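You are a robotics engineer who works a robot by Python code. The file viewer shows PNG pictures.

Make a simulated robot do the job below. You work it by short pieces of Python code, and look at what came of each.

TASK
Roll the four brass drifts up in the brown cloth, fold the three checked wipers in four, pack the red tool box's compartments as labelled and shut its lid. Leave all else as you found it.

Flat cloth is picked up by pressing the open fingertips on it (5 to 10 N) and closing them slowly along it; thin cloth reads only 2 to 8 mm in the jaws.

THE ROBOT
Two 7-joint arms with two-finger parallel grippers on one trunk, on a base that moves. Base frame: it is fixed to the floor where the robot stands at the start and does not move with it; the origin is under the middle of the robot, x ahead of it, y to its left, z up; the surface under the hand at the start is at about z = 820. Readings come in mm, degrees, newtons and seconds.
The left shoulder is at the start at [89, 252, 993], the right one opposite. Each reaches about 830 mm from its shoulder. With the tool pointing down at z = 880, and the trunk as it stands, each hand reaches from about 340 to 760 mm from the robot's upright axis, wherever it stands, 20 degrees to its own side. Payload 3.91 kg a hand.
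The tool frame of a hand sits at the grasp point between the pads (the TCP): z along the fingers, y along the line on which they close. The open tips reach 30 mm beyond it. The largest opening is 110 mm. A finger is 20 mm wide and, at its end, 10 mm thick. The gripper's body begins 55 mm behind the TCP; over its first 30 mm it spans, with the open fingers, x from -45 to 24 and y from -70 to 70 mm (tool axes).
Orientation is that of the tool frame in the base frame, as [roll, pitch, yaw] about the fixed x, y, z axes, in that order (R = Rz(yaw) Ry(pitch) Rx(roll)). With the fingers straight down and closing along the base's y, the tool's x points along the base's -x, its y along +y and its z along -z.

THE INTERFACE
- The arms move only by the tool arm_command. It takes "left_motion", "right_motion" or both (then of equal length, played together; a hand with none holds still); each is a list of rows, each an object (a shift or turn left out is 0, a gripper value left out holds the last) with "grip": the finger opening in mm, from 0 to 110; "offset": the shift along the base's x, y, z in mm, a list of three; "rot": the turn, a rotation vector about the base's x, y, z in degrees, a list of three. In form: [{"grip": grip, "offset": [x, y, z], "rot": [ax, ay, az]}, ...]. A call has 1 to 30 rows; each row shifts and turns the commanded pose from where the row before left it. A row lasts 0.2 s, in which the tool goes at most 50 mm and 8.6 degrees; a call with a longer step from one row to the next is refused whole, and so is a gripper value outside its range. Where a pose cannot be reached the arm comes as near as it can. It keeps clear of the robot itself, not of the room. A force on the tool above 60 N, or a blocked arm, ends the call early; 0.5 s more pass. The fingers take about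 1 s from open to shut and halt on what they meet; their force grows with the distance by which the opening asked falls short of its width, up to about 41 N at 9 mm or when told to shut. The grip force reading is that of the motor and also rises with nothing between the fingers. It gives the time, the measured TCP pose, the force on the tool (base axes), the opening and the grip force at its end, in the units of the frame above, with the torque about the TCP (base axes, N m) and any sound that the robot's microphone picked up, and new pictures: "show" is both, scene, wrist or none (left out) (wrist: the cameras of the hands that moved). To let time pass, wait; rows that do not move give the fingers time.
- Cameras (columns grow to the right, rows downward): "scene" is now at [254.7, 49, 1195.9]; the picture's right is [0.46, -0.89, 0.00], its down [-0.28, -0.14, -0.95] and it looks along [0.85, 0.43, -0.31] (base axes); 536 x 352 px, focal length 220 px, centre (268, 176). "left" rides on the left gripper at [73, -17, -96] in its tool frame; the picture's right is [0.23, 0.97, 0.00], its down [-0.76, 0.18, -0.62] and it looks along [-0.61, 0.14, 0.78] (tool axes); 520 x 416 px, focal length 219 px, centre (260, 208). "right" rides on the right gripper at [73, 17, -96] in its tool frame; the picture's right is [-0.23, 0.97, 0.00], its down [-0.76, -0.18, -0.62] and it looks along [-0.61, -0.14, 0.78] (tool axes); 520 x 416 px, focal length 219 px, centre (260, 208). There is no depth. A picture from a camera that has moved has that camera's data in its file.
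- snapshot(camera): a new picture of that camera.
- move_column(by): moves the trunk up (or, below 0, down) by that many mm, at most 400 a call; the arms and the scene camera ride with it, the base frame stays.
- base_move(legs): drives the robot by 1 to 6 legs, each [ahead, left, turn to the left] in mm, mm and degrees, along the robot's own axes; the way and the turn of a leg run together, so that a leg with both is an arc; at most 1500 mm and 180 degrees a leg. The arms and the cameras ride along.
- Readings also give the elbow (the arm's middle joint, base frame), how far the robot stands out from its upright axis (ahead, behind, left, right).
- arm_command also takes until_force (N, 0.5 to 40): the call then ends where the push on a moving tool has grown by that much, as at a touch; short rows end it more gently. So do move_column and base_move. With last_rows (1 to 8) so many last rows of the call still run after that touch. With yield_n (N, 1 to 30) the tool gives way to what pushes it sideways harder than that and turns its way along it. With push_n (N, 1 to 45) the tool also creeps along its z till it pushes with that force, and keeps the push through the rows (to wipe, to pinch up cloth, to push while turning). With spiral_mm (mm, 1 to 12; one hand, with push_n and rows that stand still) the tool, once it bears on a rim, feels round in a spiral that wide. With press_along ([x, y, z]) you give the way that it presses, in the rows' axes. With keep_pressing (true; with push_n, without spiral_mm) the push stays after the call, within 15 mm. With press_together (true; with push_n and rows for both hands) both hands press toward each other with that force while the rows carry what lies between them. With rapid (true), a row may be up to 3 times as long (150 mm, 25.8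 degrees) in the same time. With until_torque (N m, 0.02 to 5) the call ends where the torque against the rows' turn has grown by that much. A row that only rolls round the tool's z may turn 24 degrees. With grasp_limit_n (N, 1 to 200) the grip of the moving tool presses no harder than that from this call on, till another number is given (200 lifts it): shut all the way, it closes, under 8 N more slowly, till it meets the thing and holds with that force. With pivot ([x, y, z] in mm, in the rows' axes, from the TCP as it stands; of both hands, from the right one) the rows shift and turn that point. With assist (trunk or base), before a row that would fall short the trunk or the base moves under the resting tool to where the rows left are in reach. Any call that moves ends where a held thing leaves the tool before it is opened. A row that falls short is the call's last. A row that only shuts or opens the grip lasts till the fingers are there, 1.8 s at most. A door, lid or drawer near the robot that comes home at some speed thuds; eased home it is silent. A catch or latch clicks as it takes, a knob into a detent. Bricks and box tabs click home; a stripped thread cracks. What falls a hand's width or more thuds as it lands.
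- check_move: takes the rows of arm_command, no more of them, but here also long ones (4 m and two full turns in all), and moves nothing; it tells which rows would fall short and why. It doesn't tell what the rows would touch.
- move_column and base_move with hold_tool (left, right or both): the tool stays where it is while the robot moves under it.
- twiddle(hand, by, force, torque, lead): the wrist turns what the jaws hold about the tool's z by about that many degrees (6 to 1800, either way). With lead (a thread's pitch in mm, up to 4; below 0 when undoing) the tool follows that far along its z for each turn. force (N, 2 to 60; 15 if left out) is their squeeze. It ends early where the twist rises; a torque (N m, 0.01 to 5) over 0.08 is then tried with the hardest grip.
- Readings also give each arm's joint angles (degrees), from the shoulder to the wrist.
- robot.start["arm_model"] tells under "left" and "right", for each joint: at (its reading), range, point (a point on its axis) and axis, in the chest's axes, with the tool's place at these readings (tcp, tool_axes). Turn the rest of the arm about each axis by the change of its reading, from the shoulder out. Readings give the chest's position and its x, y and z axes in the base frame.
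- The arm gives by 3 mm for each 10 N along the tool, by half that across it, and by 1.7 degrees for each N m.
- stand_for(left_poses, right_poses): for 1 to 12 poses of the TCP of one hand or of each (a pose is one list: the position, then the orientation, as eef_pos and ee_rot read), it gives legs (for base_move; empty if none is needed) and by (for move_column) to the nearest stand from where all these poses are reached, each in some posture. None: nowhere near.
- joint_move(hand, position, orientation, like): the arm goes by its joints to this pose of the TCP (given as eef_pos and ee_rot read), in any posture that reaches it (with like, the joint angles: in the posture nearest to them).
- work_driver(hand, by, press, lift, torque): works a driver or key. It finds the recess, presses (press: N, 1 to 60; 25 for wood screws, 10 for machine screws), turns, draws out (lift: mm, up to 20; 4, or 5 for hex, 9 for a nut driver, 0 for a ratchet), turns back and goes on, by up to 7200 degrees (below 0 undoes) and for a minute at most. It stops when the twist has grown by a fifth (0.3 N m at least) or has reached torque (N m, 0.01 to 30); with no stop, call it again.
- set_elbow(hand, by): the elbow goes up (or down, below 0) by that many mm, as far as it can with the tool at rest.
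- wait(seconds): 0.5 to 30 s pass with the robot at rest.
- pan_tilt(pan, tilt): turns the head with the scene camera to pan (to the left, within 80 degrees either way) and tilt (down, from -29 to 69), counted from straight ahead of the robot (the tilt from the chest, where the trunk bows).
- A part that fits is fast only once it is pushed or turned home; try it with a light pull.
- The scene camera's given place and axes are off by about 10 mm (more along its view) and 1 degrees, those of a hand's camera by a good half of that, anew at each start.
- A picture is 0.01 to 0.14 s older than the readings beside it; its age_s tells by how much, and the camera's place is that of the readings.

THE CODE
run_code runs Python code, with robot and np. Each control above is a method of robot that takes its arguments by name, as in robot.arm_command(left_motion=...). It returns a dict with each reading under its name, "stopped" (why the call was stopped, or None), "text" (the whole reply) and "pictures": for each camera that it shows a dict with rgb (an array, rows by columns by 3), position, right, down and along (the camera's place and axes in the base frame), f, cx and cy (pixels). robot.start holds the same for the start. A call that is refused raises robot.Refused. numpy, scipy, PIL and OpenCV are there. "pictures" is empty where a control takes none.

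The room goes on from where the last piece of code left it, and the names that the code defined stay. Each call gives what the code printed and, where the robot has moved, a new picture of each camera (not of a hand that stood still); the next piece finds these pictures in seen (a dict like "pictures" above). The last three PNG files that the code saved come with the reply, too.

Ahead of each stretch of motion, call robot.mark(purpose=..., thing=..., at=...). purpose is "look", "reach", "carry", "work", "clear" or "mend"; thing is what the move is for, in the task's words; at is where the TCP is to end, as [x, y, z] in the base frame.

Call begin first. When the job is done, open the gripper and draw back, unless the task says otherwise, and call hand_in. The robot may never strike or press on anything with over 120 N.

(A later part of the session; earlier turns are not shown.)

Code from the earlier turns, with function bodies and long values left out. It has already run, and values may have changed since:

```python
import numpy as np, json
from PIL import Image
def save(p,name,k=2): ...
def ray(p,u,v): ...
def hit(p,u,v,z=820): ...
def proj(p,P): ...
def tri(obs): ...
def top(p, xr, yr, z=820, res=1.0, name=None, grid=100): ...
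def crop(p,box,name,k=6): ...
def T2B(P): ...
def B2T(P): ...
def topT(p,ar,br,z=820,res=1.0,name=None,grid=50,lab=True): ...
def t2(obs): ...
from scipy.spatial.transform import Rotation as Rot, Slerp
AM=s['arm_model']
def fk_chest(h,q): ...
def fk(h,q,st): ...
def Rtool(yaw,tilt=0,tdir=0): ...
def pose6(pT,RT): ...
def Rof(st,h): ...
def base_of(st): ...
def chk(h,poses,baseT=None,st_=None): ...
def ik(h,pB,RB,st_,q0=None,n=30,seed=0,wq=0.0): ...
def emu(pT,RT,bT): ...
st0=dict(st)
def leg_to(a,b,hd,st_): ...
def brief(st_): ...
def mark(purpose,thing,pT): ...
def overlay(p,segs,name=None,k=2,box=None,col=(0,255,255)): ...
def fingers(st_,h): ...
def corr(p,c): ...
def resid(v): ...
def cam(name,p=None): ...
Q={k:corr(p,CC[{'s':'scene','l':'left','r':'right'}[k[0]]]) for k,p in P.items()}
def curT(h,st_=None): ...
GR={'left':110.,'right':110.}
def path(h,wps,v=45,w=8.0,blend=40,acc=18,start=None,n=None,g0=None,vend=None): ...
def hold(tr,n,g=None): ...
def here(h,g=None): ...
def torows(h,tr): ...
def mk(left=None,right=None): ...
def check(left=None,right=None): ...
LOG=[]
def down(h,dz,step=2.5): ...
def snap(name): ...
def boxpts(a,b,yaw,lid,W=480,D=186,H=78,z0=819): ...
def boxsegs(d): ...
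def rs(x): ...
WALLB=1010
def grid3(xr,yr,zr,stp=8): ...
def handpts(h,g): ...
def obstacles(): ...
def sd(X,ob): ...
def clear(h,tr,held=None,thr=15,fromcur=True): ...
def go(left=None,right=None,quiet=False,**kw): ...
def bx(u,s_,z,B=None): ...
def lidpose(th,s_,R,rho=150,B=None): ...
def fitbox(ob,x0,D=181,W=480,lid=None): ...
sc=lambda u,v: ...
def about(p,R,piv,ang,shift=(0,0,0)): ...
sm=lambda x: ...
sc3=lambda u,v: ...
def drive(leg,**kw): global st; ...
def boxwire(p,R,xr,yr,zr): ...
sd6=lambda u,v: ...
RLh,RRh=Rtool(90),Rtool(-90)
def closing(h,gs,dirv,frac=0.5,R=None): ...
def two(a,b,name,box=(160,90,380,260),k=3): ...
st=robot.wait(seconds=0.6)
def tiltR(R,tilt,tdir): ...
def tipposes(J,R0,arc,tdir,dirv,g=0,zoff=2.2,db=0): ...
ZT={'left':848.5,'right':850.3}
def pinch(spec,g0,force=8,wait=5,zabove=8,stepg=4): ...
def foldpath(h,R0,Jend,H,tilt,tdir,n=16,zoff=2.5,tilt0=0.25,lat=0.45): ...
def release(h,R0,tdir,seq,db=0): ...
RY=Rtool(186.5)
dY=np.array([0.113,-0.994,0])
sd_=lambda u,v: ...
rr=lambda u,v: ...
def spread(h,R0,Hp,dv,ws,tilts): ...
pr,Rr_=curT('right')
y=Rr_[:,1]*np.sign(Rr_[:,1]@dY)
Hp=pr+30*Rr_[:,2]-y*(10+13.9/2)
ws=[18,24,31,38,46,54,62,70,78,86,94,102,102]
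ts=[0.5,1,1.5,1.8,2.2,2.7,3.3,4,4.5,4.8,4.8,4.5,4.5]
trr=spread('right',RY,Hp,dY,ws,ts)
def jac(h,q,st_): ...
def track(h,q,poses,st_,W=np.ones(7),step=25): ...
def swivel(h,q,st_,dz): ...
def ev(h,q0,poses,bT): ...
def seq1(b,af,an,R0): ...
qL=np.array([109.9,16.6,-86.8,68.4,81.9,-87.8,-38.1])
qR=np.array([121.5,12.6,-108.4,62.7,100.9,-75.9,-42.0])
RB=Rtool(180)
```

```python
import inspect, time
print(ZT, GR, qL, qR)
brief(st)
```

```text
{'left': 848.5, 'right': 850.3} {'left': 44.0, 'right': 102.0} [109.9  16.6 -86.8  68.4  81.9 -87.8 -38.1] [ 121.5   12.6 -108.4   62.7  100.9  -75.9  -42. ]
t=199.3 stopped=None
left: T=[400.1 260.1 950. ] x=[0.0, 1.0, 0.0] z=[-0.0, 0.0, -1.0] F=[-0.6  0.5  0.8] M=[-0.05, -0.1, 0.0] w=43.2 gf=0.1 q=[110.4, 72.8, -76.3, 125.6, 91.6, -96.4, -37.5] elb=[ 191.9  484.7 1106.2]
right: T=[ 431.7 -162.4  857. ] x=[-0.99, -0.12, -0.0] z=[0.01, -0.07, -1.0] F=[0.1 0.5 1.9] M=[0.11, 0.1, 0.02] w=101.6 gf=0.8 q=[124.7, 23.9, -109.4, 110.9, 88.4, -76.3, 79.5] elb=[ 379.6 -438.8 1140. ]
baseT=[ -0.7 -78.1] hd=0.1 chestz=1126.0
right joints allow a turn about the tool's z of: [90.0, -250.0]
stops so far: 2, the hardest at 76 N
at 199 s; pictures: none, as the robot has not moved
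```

```python
p=snap('scene');Image.fromarray(p['rgb']).resize((1072,704),Image.LANCZOS).save('s.png')
print(st['text'])
print(AM['left'])
print(list(Q.keys()) if isinstance(Q,dict) else len(Q))
```

```text
time_s: 199.3
left_eef_pos: [283.7, 383.8, 950.0]
left_ee_rot: [-179.8, -0.1, 110.3]
left_force: [-0.7, 0.3, 0.8]
left_moment: [-0.05, -0.1, 0.0]
left_grip_width: 43.2
left_grip_force: 0.1
left_joint angles: [110.4, 72.8, -76.3, 125.6, 91.6, -96.4, -37.5]
left_elbow: [10.0, 521.2, 1106.2]
right_eef_pos: [461.2, -0.9, 857.0]
right_ee_rot: [-175.8, 0.2, -152.7]
right_force: [-0.1, 0.5, 1.9]
right_moment: [0.11, 0.1, 0.02]
right_grip_width: 101.6
right_grip_force: 0.8
right_joint angles: [124.7, 23.9, -109.4, 110.9, 88.4, -76.3, 79.5]
right_elbow: [509.2, -278.1, 1140.0]
right joints allow a turn about the tool's z of: [90.0, -250.0]
trunk travel left (down, up): [-380.0, 134.0]
robot x, y, heading: [26.7, -73.4, 20.6]
stands out: [480.0, 300.0, 630.0, 430.0]
chest position: [71.4, -55.2, 1126.0]
chest axes: [[0.8236, 0.3062, -0.4774], [-0.3486, 0.9373, -0.0001], [0.4474, 0.1665, 0.8787]]
head pan, tilt: [-1.7, 53.7]
stops so far: 2, the hardest at 76 N
{'at': [44.75, 135.12, 24.62, 105.44, 143.66, -102.74, 28.88], 'range': [[-66.0, 170.0], [-23.0, 147.0], [-147.0, 147.0], [2.0, 144.0], [-164.0, 164.0], [-115.0, 115.0], [-172.0, 172.0]], 'point': [[20.0, 182.0, 0.0], [20.0, 252.0, 0.0], [-29.8, 322.5, 50.2], [-132.9, 478.0, 192.9], [-89.2, 449.6, 281.5], [26.9, 350.9, 424.5], [59.6, 351.1, 380.3]], 'axis': [[0.0, -1.0, 0.0], [0.7102, 0.0, 0.704], [0.4988, -0.7057, -0.5032], [0.7475, 0.6441, -0.1622], [-0.5555, 0.4724, -0.6843], [-0.3864, -0.8754, -0.2906], [-0.5957, -0.0037, 0.8032]], 'slides': [False, False, False, False, False, False, False], 'tcp': [140.1, 351.6, 271.8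], 'tool_axes': [[-0.8032, 0.0005, -0.5957], [-0.0018, 1.0, 0.0033], [0.5957, 0.0037, -0.8032]]}
['s0', 'l0', 'r0', 's1', 's2', 's3', 'l1', 'r1', 's4', 's5', 's6', 'l2', 'r2', 'l3', 'r3', 'l4', 'l5', 's7', 'r5', 'l6', 's8', 'r6', 's9', 'r7', 's10', 'l7', 'l8', 's11', 's12', 'r8', 'r9', 's13', 'r10', 'l9', 'l10', 's14', 'l11', 's15', 'r11', 'r12', 'l12', 's16', 'r13', 'l13', 'r14', 'l14', 'r15', 's17', 'l15', 'r16', 's18', 'l16', 'r17', 's19', 'l17', 'r18', 'l18', 'r19', 'l19', 'r20', 's20', 'l20', 'r21', 's21', 'l21', 'r22', 'l22', 'r23', 's22', 'l23', 'r24', 'l24', 'r25', 's23', 's24', 'r26', 'l', 'r', 's']
at 199 s; pictures: s.png
```

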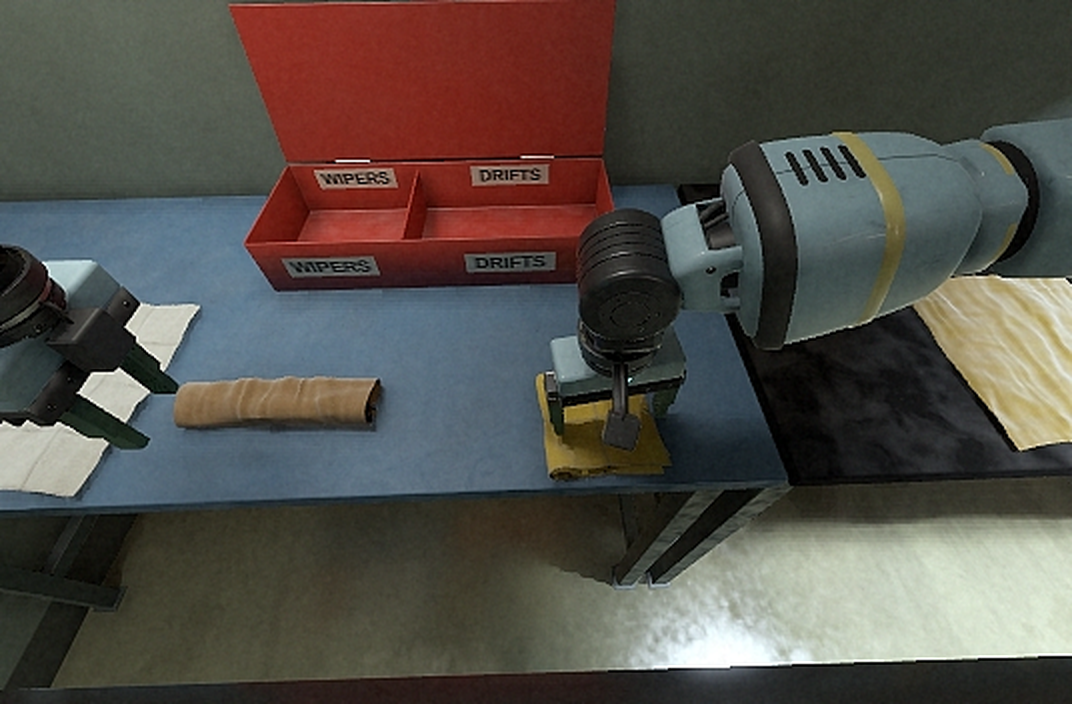

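```python
for i,k in enumerate(['s0','s1','s2']):
    Image.fromarray(Q[k]['rgb']).resize((1072,704),Image.LANCZOS).save(f'o{i}.png')
```

```text
at 199 s; pictures: o0.png, o1.png, o2.png
```

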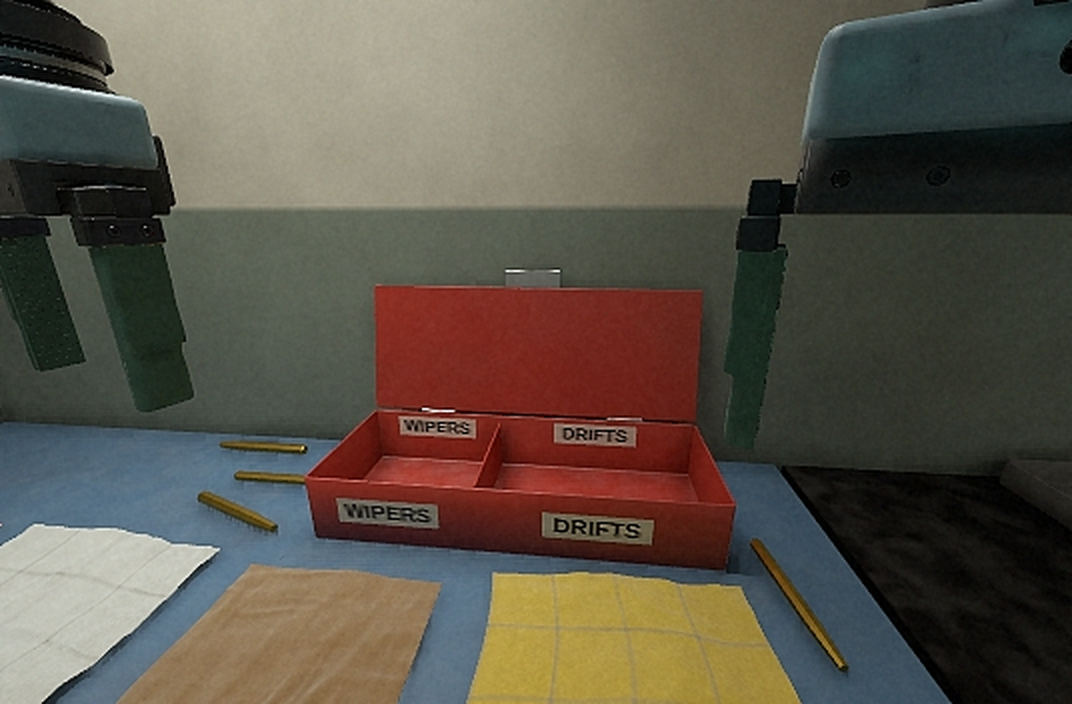

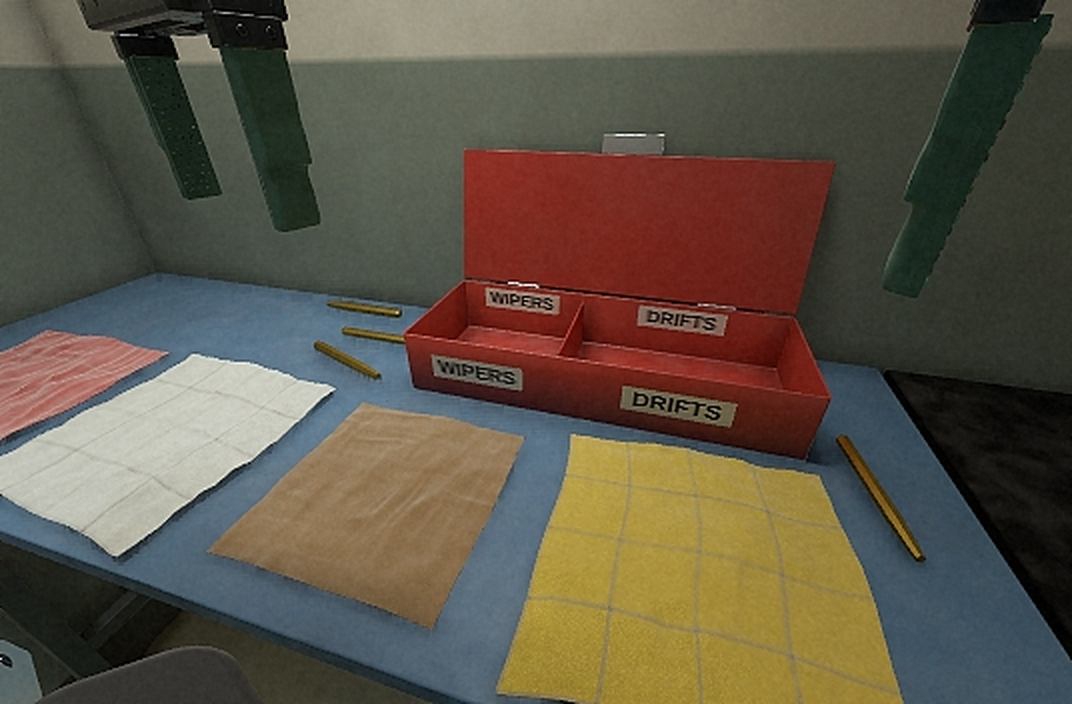

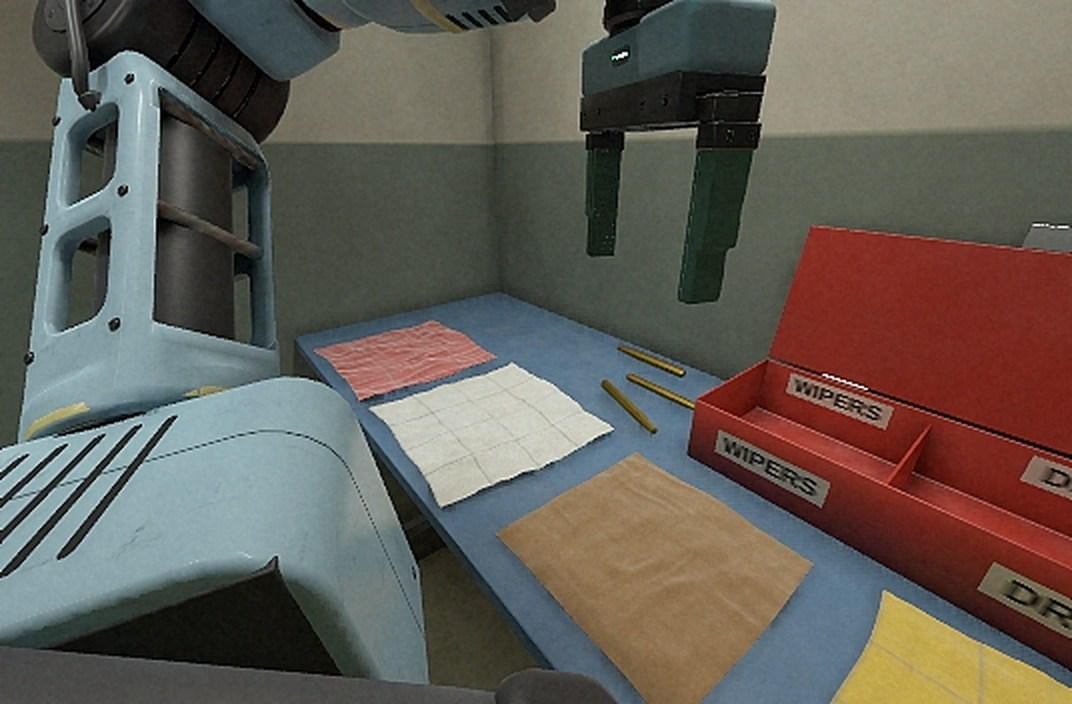

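```python
print(st0['chest position'],st0['chest axes'],st0['robot x, y, heading'],robot.start['stands out'], WALLB)
qL0=np.array(st['left_joint angles']);qR0=np.array(st['right_joint angles'])
pL,RL_=curT('left');print(pL)
def evalstand(bT,bl,br,af,an):
    # the left hand starts from its present place relative to the base
    o,el=ev('left',qL,seq1(bl,af,an,RLh),bT)
    o2,el2=ev('right',qR,seq1(br,af,an,RRh),bT)
    okL=max(x[3] for x in o)<0.05;okR=max(x[3] for x in o2)<0.05
    return okL,okR,el[:,1].max(),min(x[2] for x in o),min(x[2] for x in o2),min(x[0][3] for x in o),min(x[0][3] for x in o2)
t0=time.time()
for bT in [(0,400,0),(0,420,0),(0,380,5),(20,400,0),(0,350,10)]:
    print('white',bT,np.round(evalstand(bT,609,392,620,367),0))
print(time.time()-t0)
```

```text
[50.3, -0.1, 1126.9] [[0.8795, 0.0, -0.4759], [0.0, 1.0, 0.0], [0.4759, 0.0, 0.8795]] [0.3, -3.2, 0.0] [480.0, 320.0, 560.0, 350.0] 1010
[400.1 260.1 950. ]
white (0, 400, 0) [  1.   1. 916.  -9.  12.  70.  48.]
white (0, 420, 0) [  1.   1. 917.  -8.   9.  69.  52.]
white (0, 380, 5) [  1.   1. 915.  -6.  12.  62.  55.]
white (20, 400, 0) [  1.   1. 917. -12.  10.  77.  57.]
white (0, 350, 10) [  1.   1. 905.  -3.  14.  52.  59.]
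0.36416196823120117
at 199 s; pictures: none, as the robot has not moved
```

```python
np.set_printoptions(suppress=True,linewidth=170)
def show(h,q0,poses,bT):
    o,el=ev(h,q0,poses,bT)
    for x,e in zip(o,el): print('   ',np.round(x[0]),np.round(e),round(x[2]),round(x[3],2))
for bT in [(0,400,0),(-20,440,0),(0,350,10)]:
    print(bT);show('left',qL,seq1(609,620,367,RLh),bT);show('right',qR,seq1(392,610,367,RRh),bT)
for i,s_ in enumerate(LOG[-22:]):
    print(len(LOG)-22+i,s_['time_s'],np.round(B2T(s_['left_eef_pos'])),np.round(s_['left_joint angles']),np.round(B2T(s_['left_elbow'])),np.round(B2T(s_['right_eef_pos'])),s_['chest position'][2])
```

```text
(0, 400, 0)
    [111.  30. -86.  71.  84. -89. -49.] [ 370.  790. 1081.] 26 0.01
    [109.  29. -87.  70.  82. -86. -49.] [ 369.  787. 1067.] 29 0.0
    [112.  49. -86. 119.  72. -86. -21.] [ 306.  885. 1093.] 25 0.01
    [  96.   57. -100.  153.   24.  -93.    7.] [ 255.  916. 1035.] -9 0.0
    [103.  57. -91. 146.  74. -89.  -1.] [ 266.  915. 1063.] -2 0.0
    [ 121.    1. -107.   55.  102.  -78.  -38.] [ 401.  172. 1126.] 24 0.0
    [ 119.    0. -108.   53.  101.  -76.  -38.] [ 401.  176. 1109.] 23 0.0
    [ 135.   12. -111.  103.   86.  -69.    1.] [ 389.  105. 1200.] 35 0.0
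    [ 132.   -2. -121.  132.   54.  -84.   52.] [ 394.  184. 1179.] 12 0.0
    [ 128.    9. -111.  126.   87.  -68.   25.] [ 398.  122. 1164.] 18 0.0
(-20, 440, 0)
    [112.  21. -86.  62.  84. -89. -50.] [ 367.  785. 1081.] 26 0.0
    [109.  21. -87.  61.  82. -86. -50.] [ 366.  782. 1067.] 29 0.0
    [113.  41. -86. 113.  72. -87. -19.] [ 316.  890. 1093.] 28 0.0
    [ 100.   47. -101.  148.   29.  -96.   12.] [ 283.  914. 1034.] -4 0.0
    [104.  48. -90. 140.  75. -90.   3.] [ 287.  917. 1056.] 4 0.0
    [ 121.    4. -107.   53.  103.  -78.  -43.] [ 382.  191. 1125.] 27 0.0
    [ 118.    4. -108.   51.  101.  -76.  -44.] [ 382.  196. 1108.] 27 0.0
    [ 135.   18. -112.  104.   86.  -69.   -4.] [ 363.  109. 1197.] 35 0.0
    [ 130.    8. -123.  135.   48.  -84.   46.] [ 377.  165. 1169.] 9 0.0
    [ 129.   17. -113.  129.   86.  -68.   20.] [ 370.  114. 1166.] 15 0.0
(0, 350, 10)
    [112.  16. -86.  53.  84. -88. -62.] [ 335.  726. 1083.] 27 0.0
    [110.  15. -87.  52.  83. -85. -63.] [ 334.  722. 1068.] 30 0.0
    [113.  41. -86. 109.  73. -83. -32.] [ 253.  851. 1092.] 32 0.0
    [ 98.  58. -97. 147.  29. -81.  -6.] [ 161.  905. 1044.] -3 0.0
    [106.  54. -92. 138.  77. -88. -16.] [ 189.  896. 1070.] 6 0.0
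    [ 123.   10. -108.   64.  102.  -77.  -28.] [ 443.  141. 1135.] 33 0.0
    [ 120.   10. -109.   63.  101.  -74.  -28.] [ 443.  144. 1119.] 33 0.0
    [ 136.   16. -113.  107.   86.  -71.   10.] [ 433.  102. 1203.] 34 0.01
    [ 132.   -3. -121.  130.   59.  -86.   59.] [ 424.  211. 1180.] 14 0.0
    [ 127.   11. -110.  126.   86.  -70.   35.] [ 441.  138. 1157.] 18 0.0
42 139.9 [430. 294. 856.] [107.  28. -94. 132.  76. -90.  14.] [ 474.  599. 1055.] [425. 123. 857.] 1128.8
43 142.6 [462. 262. 904.] [112.  23. -88. 124.  85. -94.  11.] [ 491.  568. 1080.] [465.  19. 885.] 1126.4
44 144.5 [470. 210. 852.] [107.  14. -93. 114.  78. -89.  10.] [ 498.  518. 1052.] [468.  30. 900.] 1127.8
45 146.9 [475. 210. 852.] [107.  14. -93. 113.  78. -89.  10.] [ 499.  517. 1053.] [468.  30. 900.] 1127.8
46 149.0 [515. 210. 889.] [113.  14. -92. 114.  74. -91.  10.] [ 503.  518. 1085.] [468.  30. 900.] 1127.4
47 151.2 [465. 210. 859.] [109.  12. -96. 121.  67. -92.  20.] [ 501.  509. 1062.] [468.  30. 900.] 1127.4
48 152.6 [464. 210. 857.] [109.  12. -96. 121.  67. -92.  20.] [ 501.  509. 1060.] [468.  30. 900.] 1127.4
49 156.1 [560. 325. 959.] [116.  32. -82. 111.  91. -97. -12.] [ 472.  619. 1112.] [560.  95. 960.] 1127.6
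50 162.0 [603.  19. 866.] [110.  17. -87.  68.  82. -88. -38.] [ 390.  241. 1072.] [ 617. -172.  868.] 1127.8
51 165.2 [597.  27. 849.] [108.  18. -87.  70.  81. -87. -38.] [ 386.  251. 1061.] [ 606. -169.  851.] 1128.0
52 166.9 [592.  27. 861.] [109.  19. -86.  73.  81. -88. -36.] [ 385.  256. 1067.] [ 602. -170.  862.] 1128.1
53 171.5 [576.  27. 849.] [107.  21. -86.  77.  80. -87. -34.] [ 381.  266. 1057.] [ 584. -169.  851.] 1128.3
54 175.1 [391.  19. 854.] [ 103.   31. -101.  138.   35.  -98.   17.] [ 355.  319. 1036.] [ 406. -186.  854.] 1128.3
55 177.8 [347.  20. 901.] [107.  32. -84. 131.  82. -96.   8.] [ 359.  325. 1062.] [ 363. -186.  904.] 1127.9
56 181.2 [400. 260. 950.] [110.  73. -76. 126.  92. -96. -38.] [ 193.  484. 1105.] [411.   6. 867.] 1125.7
57 185.3 [400. 260. 950.] [110.  73. -76. 126.  92. -96. -38.] [ 193.  484. 1105.] [413. -14. 852.] 1125.7
58 187.4 [400. 260. 950.] [110.  73. -76. 126.  92. -96. -38.] [ 192.  485. 1105.] [419. -60. 905.] 1125.6
59 190.0 [400. 260. 950.] [110.  73. -76. 126.  92. -96. -38.] [ 192.  484. 1105.] [ 433. -177.  858.] 1125.4
60 192.8 [400. 260. 950.] [110.  73. -76. 126.  91. -96. -38.] [ 192.  485. 1107.] [ 439. -229.  909.] 1127.1
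61 194.8 [400. 260. 950.] [110.  73. -76. 126.  92. -96. -38.] [ 192.  485. 1106.] [ 427. -121.  861.] 1126.0
62 196.4 [400. 260. 950.] [110.  73. -76. 126.  92. -96. -38.] [ 192.  485. 1106.] [ 427. -121.  853.] 1126.0
63 199.3 [400. 260. 950.] [110.  73. -76. 126.  92. -96. -38.] [ 192.  485. 1106.] [ 432. -162.  857.] 1126.0
at 199 s; pictures: none, as the robot has not moved
```

```python
for bT in [(0,500,0),(-10,480,0),(0,520,0)]:
    print('white',bT,np.round(evalstand(bT,609,392,620,367),0))
res=[];t0=time.time()
for bl in (700,760):
  for hd in (20,30,40):
    for a in (0,50,100,150):
      for b in (280,340,400,460,520):
        if time.time()-t0>50: break
        r_=evalstand((a,b,hd),bl,bl-214,620,372)
        if r_[0] and r_[1] and r_[2]<935 and min(r_[3],r_[4])>0: res.append((bl,a,b,hd)+tuple(np.round(r_[2:])))
for r_ in res: print([int(v) for v in r_])
print(time.time()-t0)
```

```text
white (0, 500, 0) [  1.   1. 914.  -1.  -1.  64.  64.]
white (-10, 480, 0) [  1.   1. 917.  -2.   2.  62.  57.]
white (0, 520, 0) [  1.   1. 912.   1.  -3.  62.  65.]
[700, 50, 280, 20, 872, 7, 0, 42, 53]
[700, 50, 340, 20, 929, 1, 7, 50, 70]
[700, 100, 280, 30, 864, 7, 2, 44, 83]
[700, 100, 340, 30, 919, 1, 7, 52, 95]
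[700, 150, 280, 40, 848, 8, 2, 46, 103]
[700, 150, 340, 40, 905, 1, 4, 54, 114]
[760, 50, 340, 20, 932, 7, 0, 42, 53]
[760, 100, 340, 30, 924, 7, 2, 44, 83]
[760, 150, 340, 40, 908, 8, 2, 46, 103]
17.623525381088257
at 199 s; pictures: none, as the robot has not moved
```

```python
pR,RR_=curT('right')
trR=path('right',[(pR+[0,0,40],RY,102),([560,-186,950],RRh,44)],v=45,w=8.3)
trL=path('left',[([560,31,950],RLh,44)],n=len(trR))
clear('right',trR);clear('left',trL)
if check(left=trL,right=trR):
    mark('clear','folded yellow wiper',[560,-186,950])
    go(left=trL,right=trR)
p=snap('scene');Q['s25']=p
topT(p,(320,680),(-280,360),z=824,res=0.7,name='t.png')
```

```text
right clearance: {}
left clearance: {}
rows 14 every row is in reach
t=202.6 stopped=None
left: T=[560.4  30.2 949.7] x=[-0.0, 1.0, 0.01] z=[-0.0, 0.01, -1.0] F=[-0.7  0.2  0. ] M=[-0.01, -0.1, 0.0] w=43.2 gf=0.0 q=[114.7, 23.2, -80.2, 83.8, 85.6, -98.1, -29.7] elb=[ 382.7  278.6 1100.1]
right: T=[ 560.3 -186.9  949.5] x=[0.0, -1.0, -0.0] z=[0.0, 0.0, -1.0] F=[ 0.1 -0.1 -0.2] M=[0.02, 0.03, 0.0] w=45.5 gf=0.1 q=[126.8, 23.8, -98.4, 84.3, 97.9, -85.6, -30.5] elb=[ 378.2 -436.1 1157.9]
baseT=[ -0.7 -78.1] hd=0.1 chestz=1126.2
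left joints allow a turn about the tool's z of: [140.0, -200.0]
right joints allow a turn about the tool's z of: [220.0, -140.0]
stops so far: 2, the hardest at 76 N
at 203 s; pictures: scene, right, left, t.png
```

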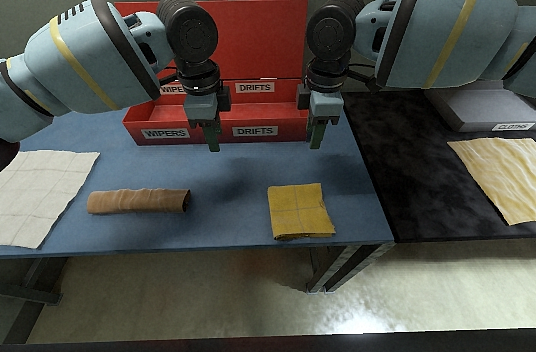

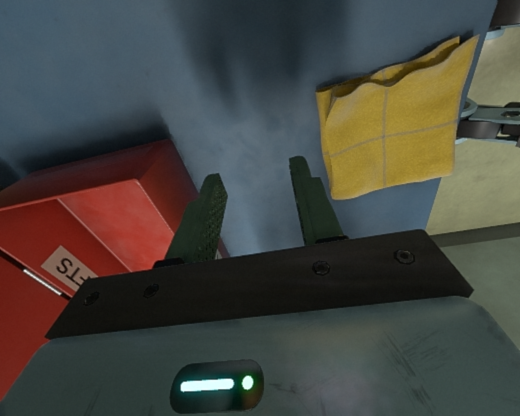

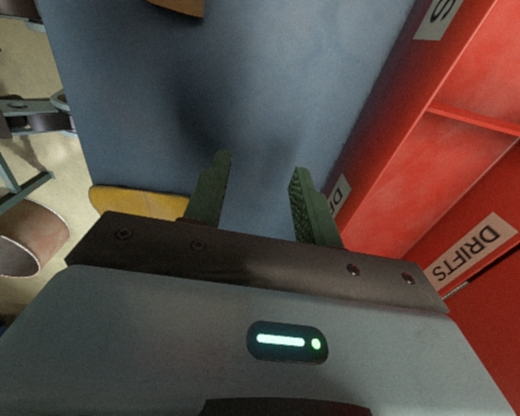

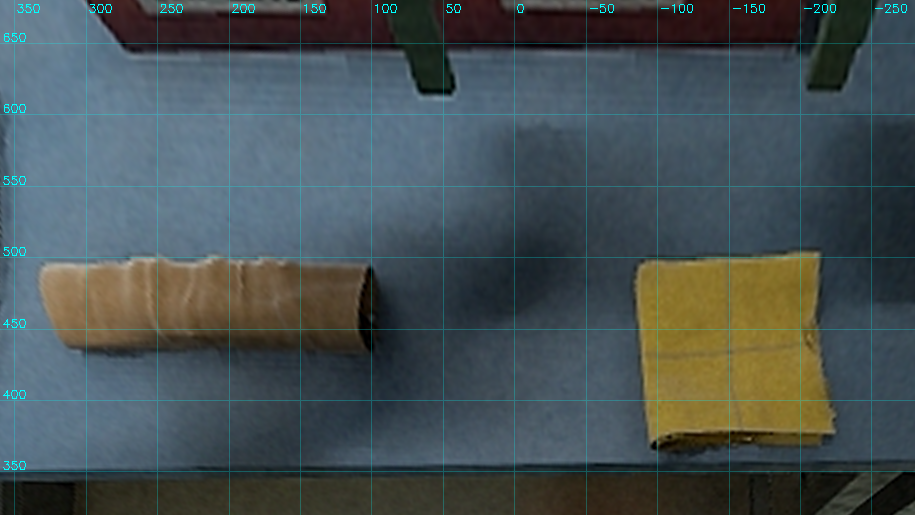

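```python
Q['r27']=snap('right');Q['l25']=snap('left')
ims=[]
for k in ['r27','r0','s3','r9','r13','r19']:
    p=Q[k];ims.append(topT(p,(-500,700),(-300,1300),z=0,res=3.0,grid=200))
Image.fromarray(np.vstack([np.hstack(ims[:3]),np.hstack(ims[3:])])).save('f.png')
Image.fromarray(Q['r27']['rgb']).resize((1040,832),Image.LANCZOS).save('r.png')
```

```text
at 203 s; pictures: f.png, r.png
```

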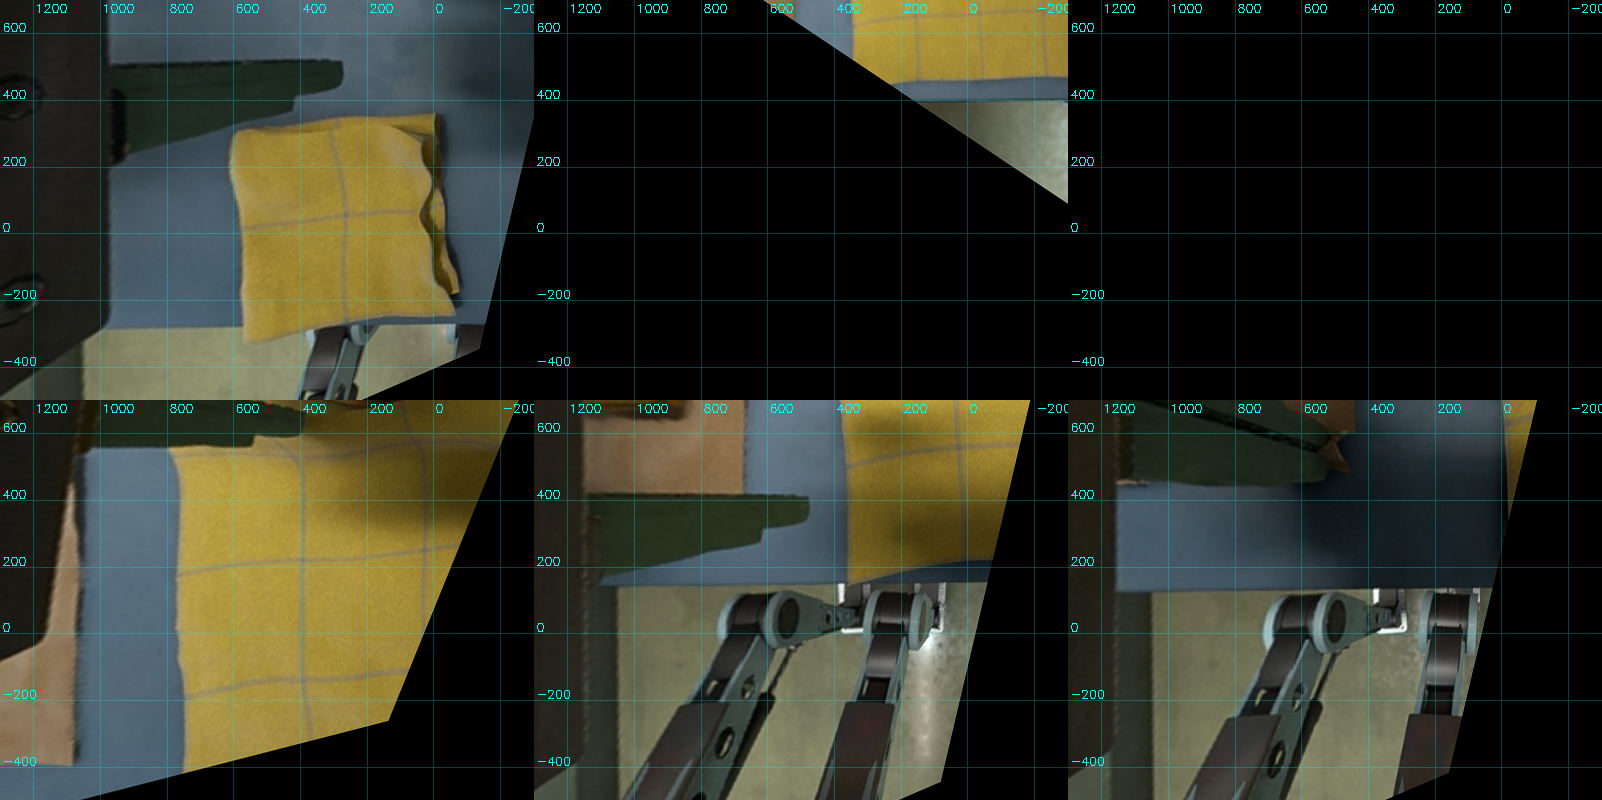

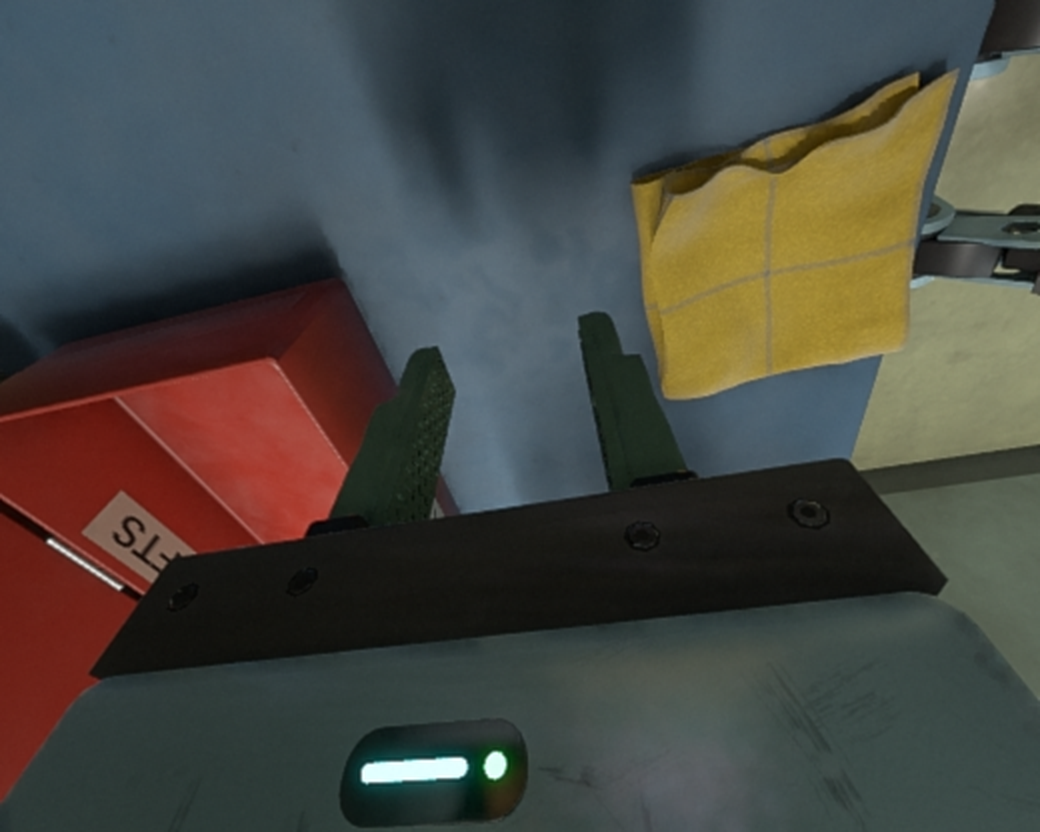

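```python
mark('reach','white checked wiper',[560,609,950])
drive(leg_to(-5,500,0,st))
Q['s26']=snap('scene');Q['l26']=snap('left');Q['r28']=snap('right')
ims=[topT(Q[k],(330,700),(300,720),z=821,res=0.7) for k in ['s26','l26','r28']]
Image.fromarray(np.hstack(ims)).save('t.png')
Image.fromarray(Q['s26']['rgb']).resize((1072,704),Image.LANCZOS).save('s.png')
```

```text
t=208.1 stopped=None
left: T=[559.8 620.2 949.5] x=[0.0, 1.0, 0.01] z=[-0.0, 0.01, -1.0] F=[0.  0.6 0.1] M=[-0.08, -0.03, 0.0] w=43.2 gf=0.1 q=[114.7, 23.2, -80.2, 83.7, 85.6, -98.1, -29.8] elb=[ 383.3  868.7 1100.1]
right: T=[558.5 402.8 949.3] x=[-0.01, -1.0, -0.0] z=[0.0, 0.0, -1.0] F=[ 0.3 -0.2 -0.2] M=[0.02, 0.06, 0.0] w=45.5 gf=0.0 q=[126.8, 23.8, -98.4, 84.3, 97.9, -85.6, -30.4] elb=[ 375.8  154.2 1158.1]
baseT=[ -3.2 515.4] hd=-0.5 chestz=1126.0
stops so far: 2, the hardest at 76 N
at 208 s; pictures: scene, right, left, t.png, s.png
```

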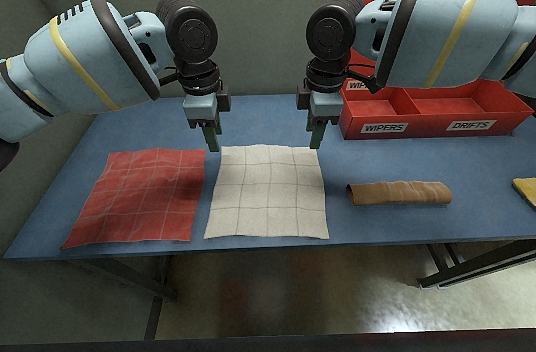

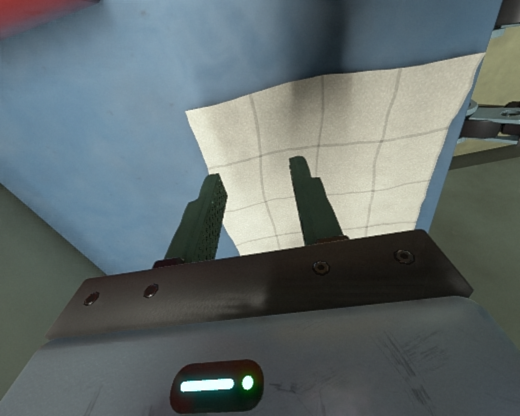

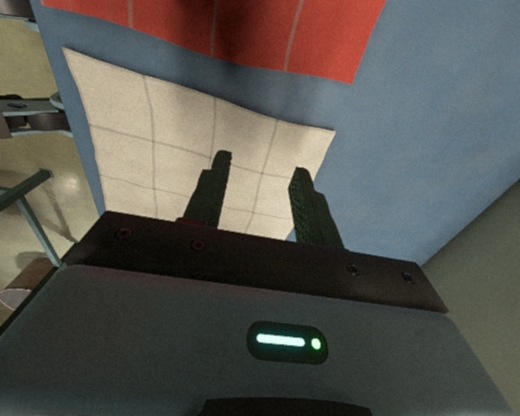

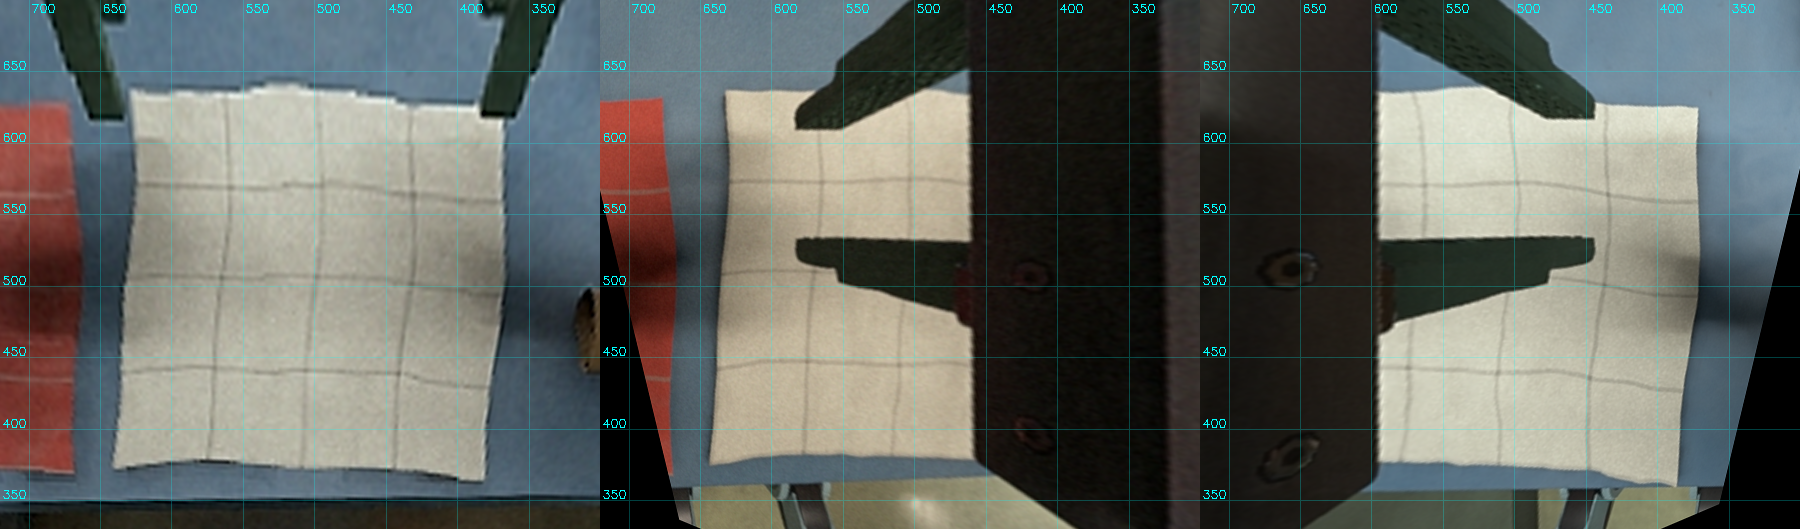

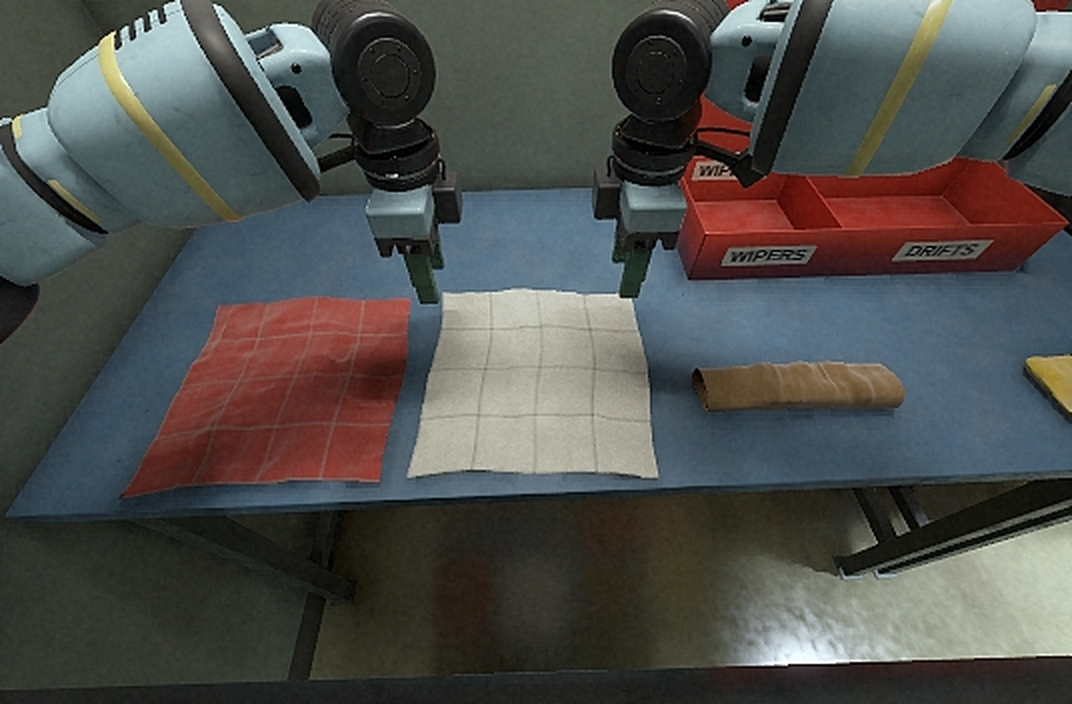

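```python
p=Q['s26']
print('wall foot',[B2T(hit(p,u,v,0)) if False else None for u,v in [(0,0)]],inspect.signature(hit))
trL=path('left',[([604,611,900],RLh,44),([609,610,866],RLh,44)],v=40)
trR=path('right',[([594,395,900],RRh,44),([599,394,868],RRh,44)],v=40,n=len(trL))
clear('left',trL);clear('right',trR)
if check(left=trL,right=trR):
    mark('reach','white checked wiper',[609,610,849])
    go(left=trL,right=trR)
Q['l27']=snap('left');Q['r29']=snap('right')
a_=topT(Q['l27'],(560,660),(560,660),z=820.5,res=0.2,grid=10);b_=topT(Q['r29'],(560,660),(345,445),z=820.5,res=0.2,grid=10)
Image.fromarray(np.hstack([a_,b_])).save('t.png')
```

```text
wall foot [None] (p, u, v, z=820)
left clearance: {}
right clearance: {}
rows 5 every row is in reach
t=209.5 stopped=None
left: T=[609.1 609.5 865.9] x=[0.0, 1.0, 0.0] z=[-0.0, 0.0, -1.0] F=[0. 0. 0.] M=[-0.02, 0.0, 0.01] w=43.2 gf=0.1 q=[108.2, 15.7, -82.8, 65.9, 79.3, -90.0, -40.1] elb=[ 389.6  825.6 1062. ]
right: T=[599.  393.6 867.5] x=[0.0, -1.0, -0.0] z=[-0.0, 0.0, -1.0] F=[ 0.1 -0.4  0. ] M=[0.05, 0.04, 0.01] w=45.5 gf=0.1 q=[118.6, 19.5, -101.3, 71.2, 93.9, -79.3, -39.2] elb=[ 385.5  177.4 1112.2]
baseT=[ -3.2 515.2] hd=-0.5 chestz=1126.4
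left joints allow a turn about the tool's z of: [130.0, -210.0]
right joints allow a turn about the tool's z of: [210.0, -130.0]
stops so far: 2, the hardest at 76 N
at 209 s; pictures: scene, right, left, t.png
```

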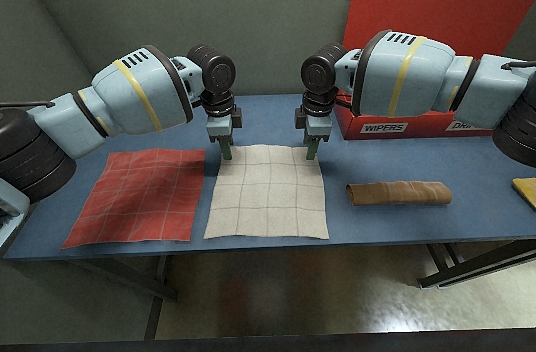

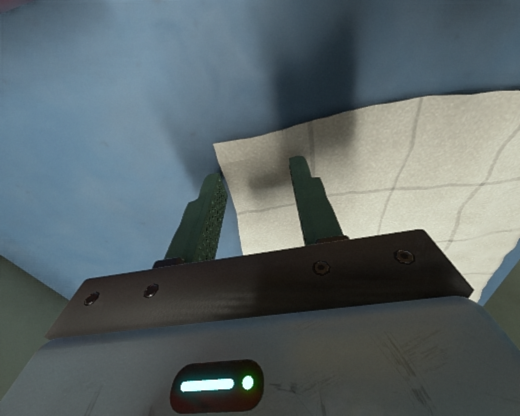

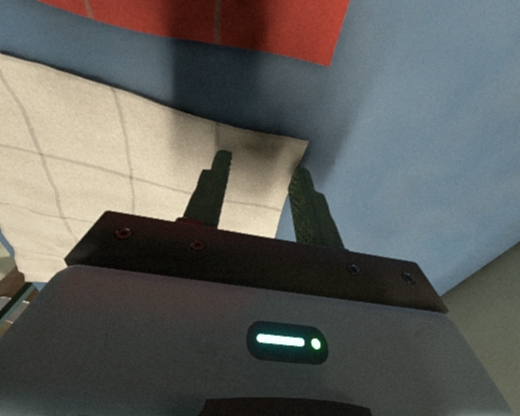

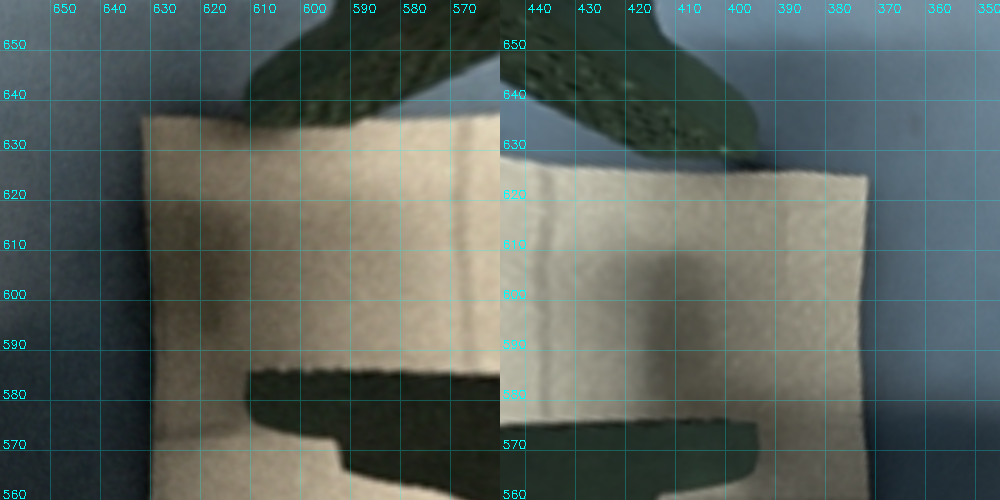

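```python
print('left wall foot',[np.round(B2T(hit(Q['s26'],u,v,0))) for u,v in [(155,338),(162,290)]])
mark('work','white checked wiper',[589,610,849])
pinch({'left':((609,610),RLh,(-1,0,0)),'right':((598.5,394),RRh,(-1,0,0))},44,force=8.5)
Q['l28']=snap('left');Q['r30']=snap('right')
two(Q['l28'],Q['r30'],'t.png',(170,90,370,260),3)
```

```text
left wall foot [array([ 223., 1038.,    0.]), array([ 424., 1057.,    0.])]
t=214.1 stopped=None
left: T=[589.8 609.9 848.7] x=[-0.0, 1.0, -0.0] z=[0.01, 0.0, -1.0] F=[ 2.  -0.2  9. ] M=[0.02, -0.01, -0.01] w=2.6 gf=6.9 q=[105.8, 18.3, -83.0, 72.5, 77.2, -88.9, -36.0] elb=[ 383.9  840.7 1048.9]
right: T=[578.9 394.4 850.4] x=[-0.0, -1.0, 0.0] z=[0.01, -0.0, -1.0] F=[1.5 0.1 8.6] M=[0.03, 0.02, 0.01] w=2.3 gf=40.7 q=[117.0, 21.5, -101.5, 76.9, 91.2, -78.0, -34.7] elb=[ 382.2  165.6 1103. ]
baseT=[ -3.2 515.2] hd=-0.5 chestz=1126.7
left joints allow a turn about the tool's z of: [130.0, -210.0]
right joints allow a turn about the tool's z of: [200.0, -130.0]
stops so far: 2, the hardest at 76 N
at 214 s; pictures: scene, right, left, t.png
```

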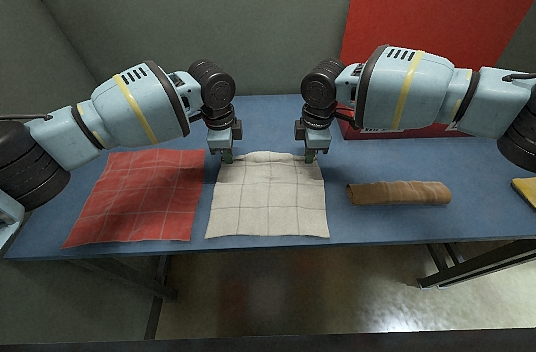

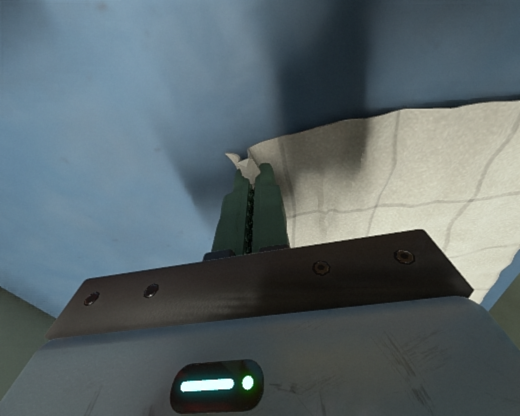

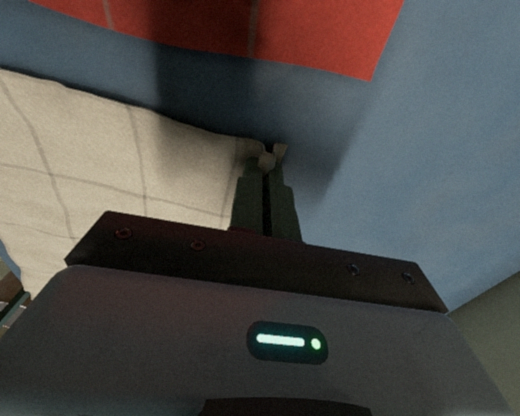

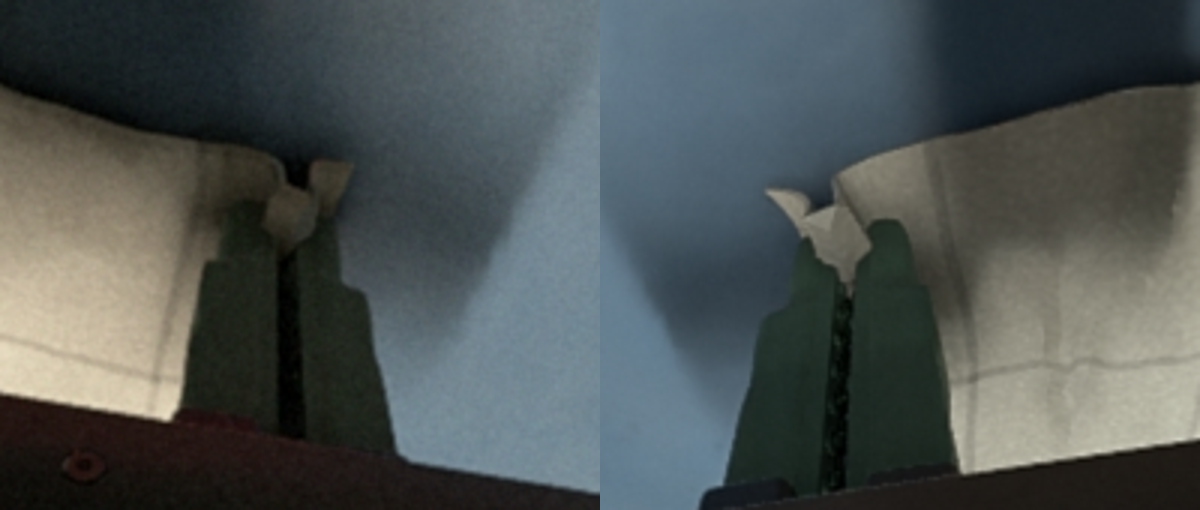

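```python
trL=foldpath('left',RLh,[427,620,827],62,35,0);trR=foldpath('right',RRh,[415,408,829],62,35,0)
trL=here('left',0)+trL;trR=here('right',0)+trR
clear('left',trL,thr=10);clear('right',trR,thr=10)
o,el=ev('left',st['left_joint angles'],[(x[0],x[1]) for x in trL],(-3.2,515.2,-0.5));print('elbow b max',el[:,1].max(),np.round(o[-1][0]))
if check(left=trL,right=trR):
    mark('work','white checked wiper',trL[-1][0])
    go(left=trL,right=trR)
    Q['s27']=snap('scene');Q['l29']=snap('left');Q['r31']=snap('right')
    ims=[topT(Q[k],(330,620),(330,690),z=824,res=0.6) for k in ['s27','l29','r31']]
    Image.fromarray(np.hstack(ims)).save('t.png')
```

```text
left clearance: {'fing-table': (0.6, 1)}
right clearance: {'fing-table': (2.3, 1)}
elbow b max 928.4107310419273 [101.  34. -97. 136.  34. -97.  12.]
rows 17 every row is in reach
t=217.8 stopped=None
left: T=[408.6 620.8 850.2] x=[0.0, 1.0, -0.0] z=[0.56, -0.0, -0.83] F=[0.  0.9 4.2] M=[-0.02, -0.01, -0.04] w=2.6 gf=6.1 q=[99.9, 34.2, -96.0, 135.8, 33.7, -96.7, 10.7] elb=[ 342.4  927.8 1019.9]
right: T=[396.5 408.1 852.4] x=[0.0, -1.0, -0.0] z=[0.57, 0.0, -0.82] F=[-0.3  0.1  1.2] M=[0.07, -0.09, 0.04] w=2.3 gf=41.4 q=[118.2, 28.8, -114.3, 137.5, 38.9, -88.2, 26.1] elb=[ 366.7  124.6 1102. ]
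baseT=[ -3.2 515.2] hd=-0.5 chestz=1125.9
left joints allow a turn about the tool's z of: [230.0, -240.0]
right joints allow a turn about the tool's z of: [240.0, -230.0]
stops so far: 2, the hardest at 76 N
at 219 s; pictures: scene, right, left, t.png
```

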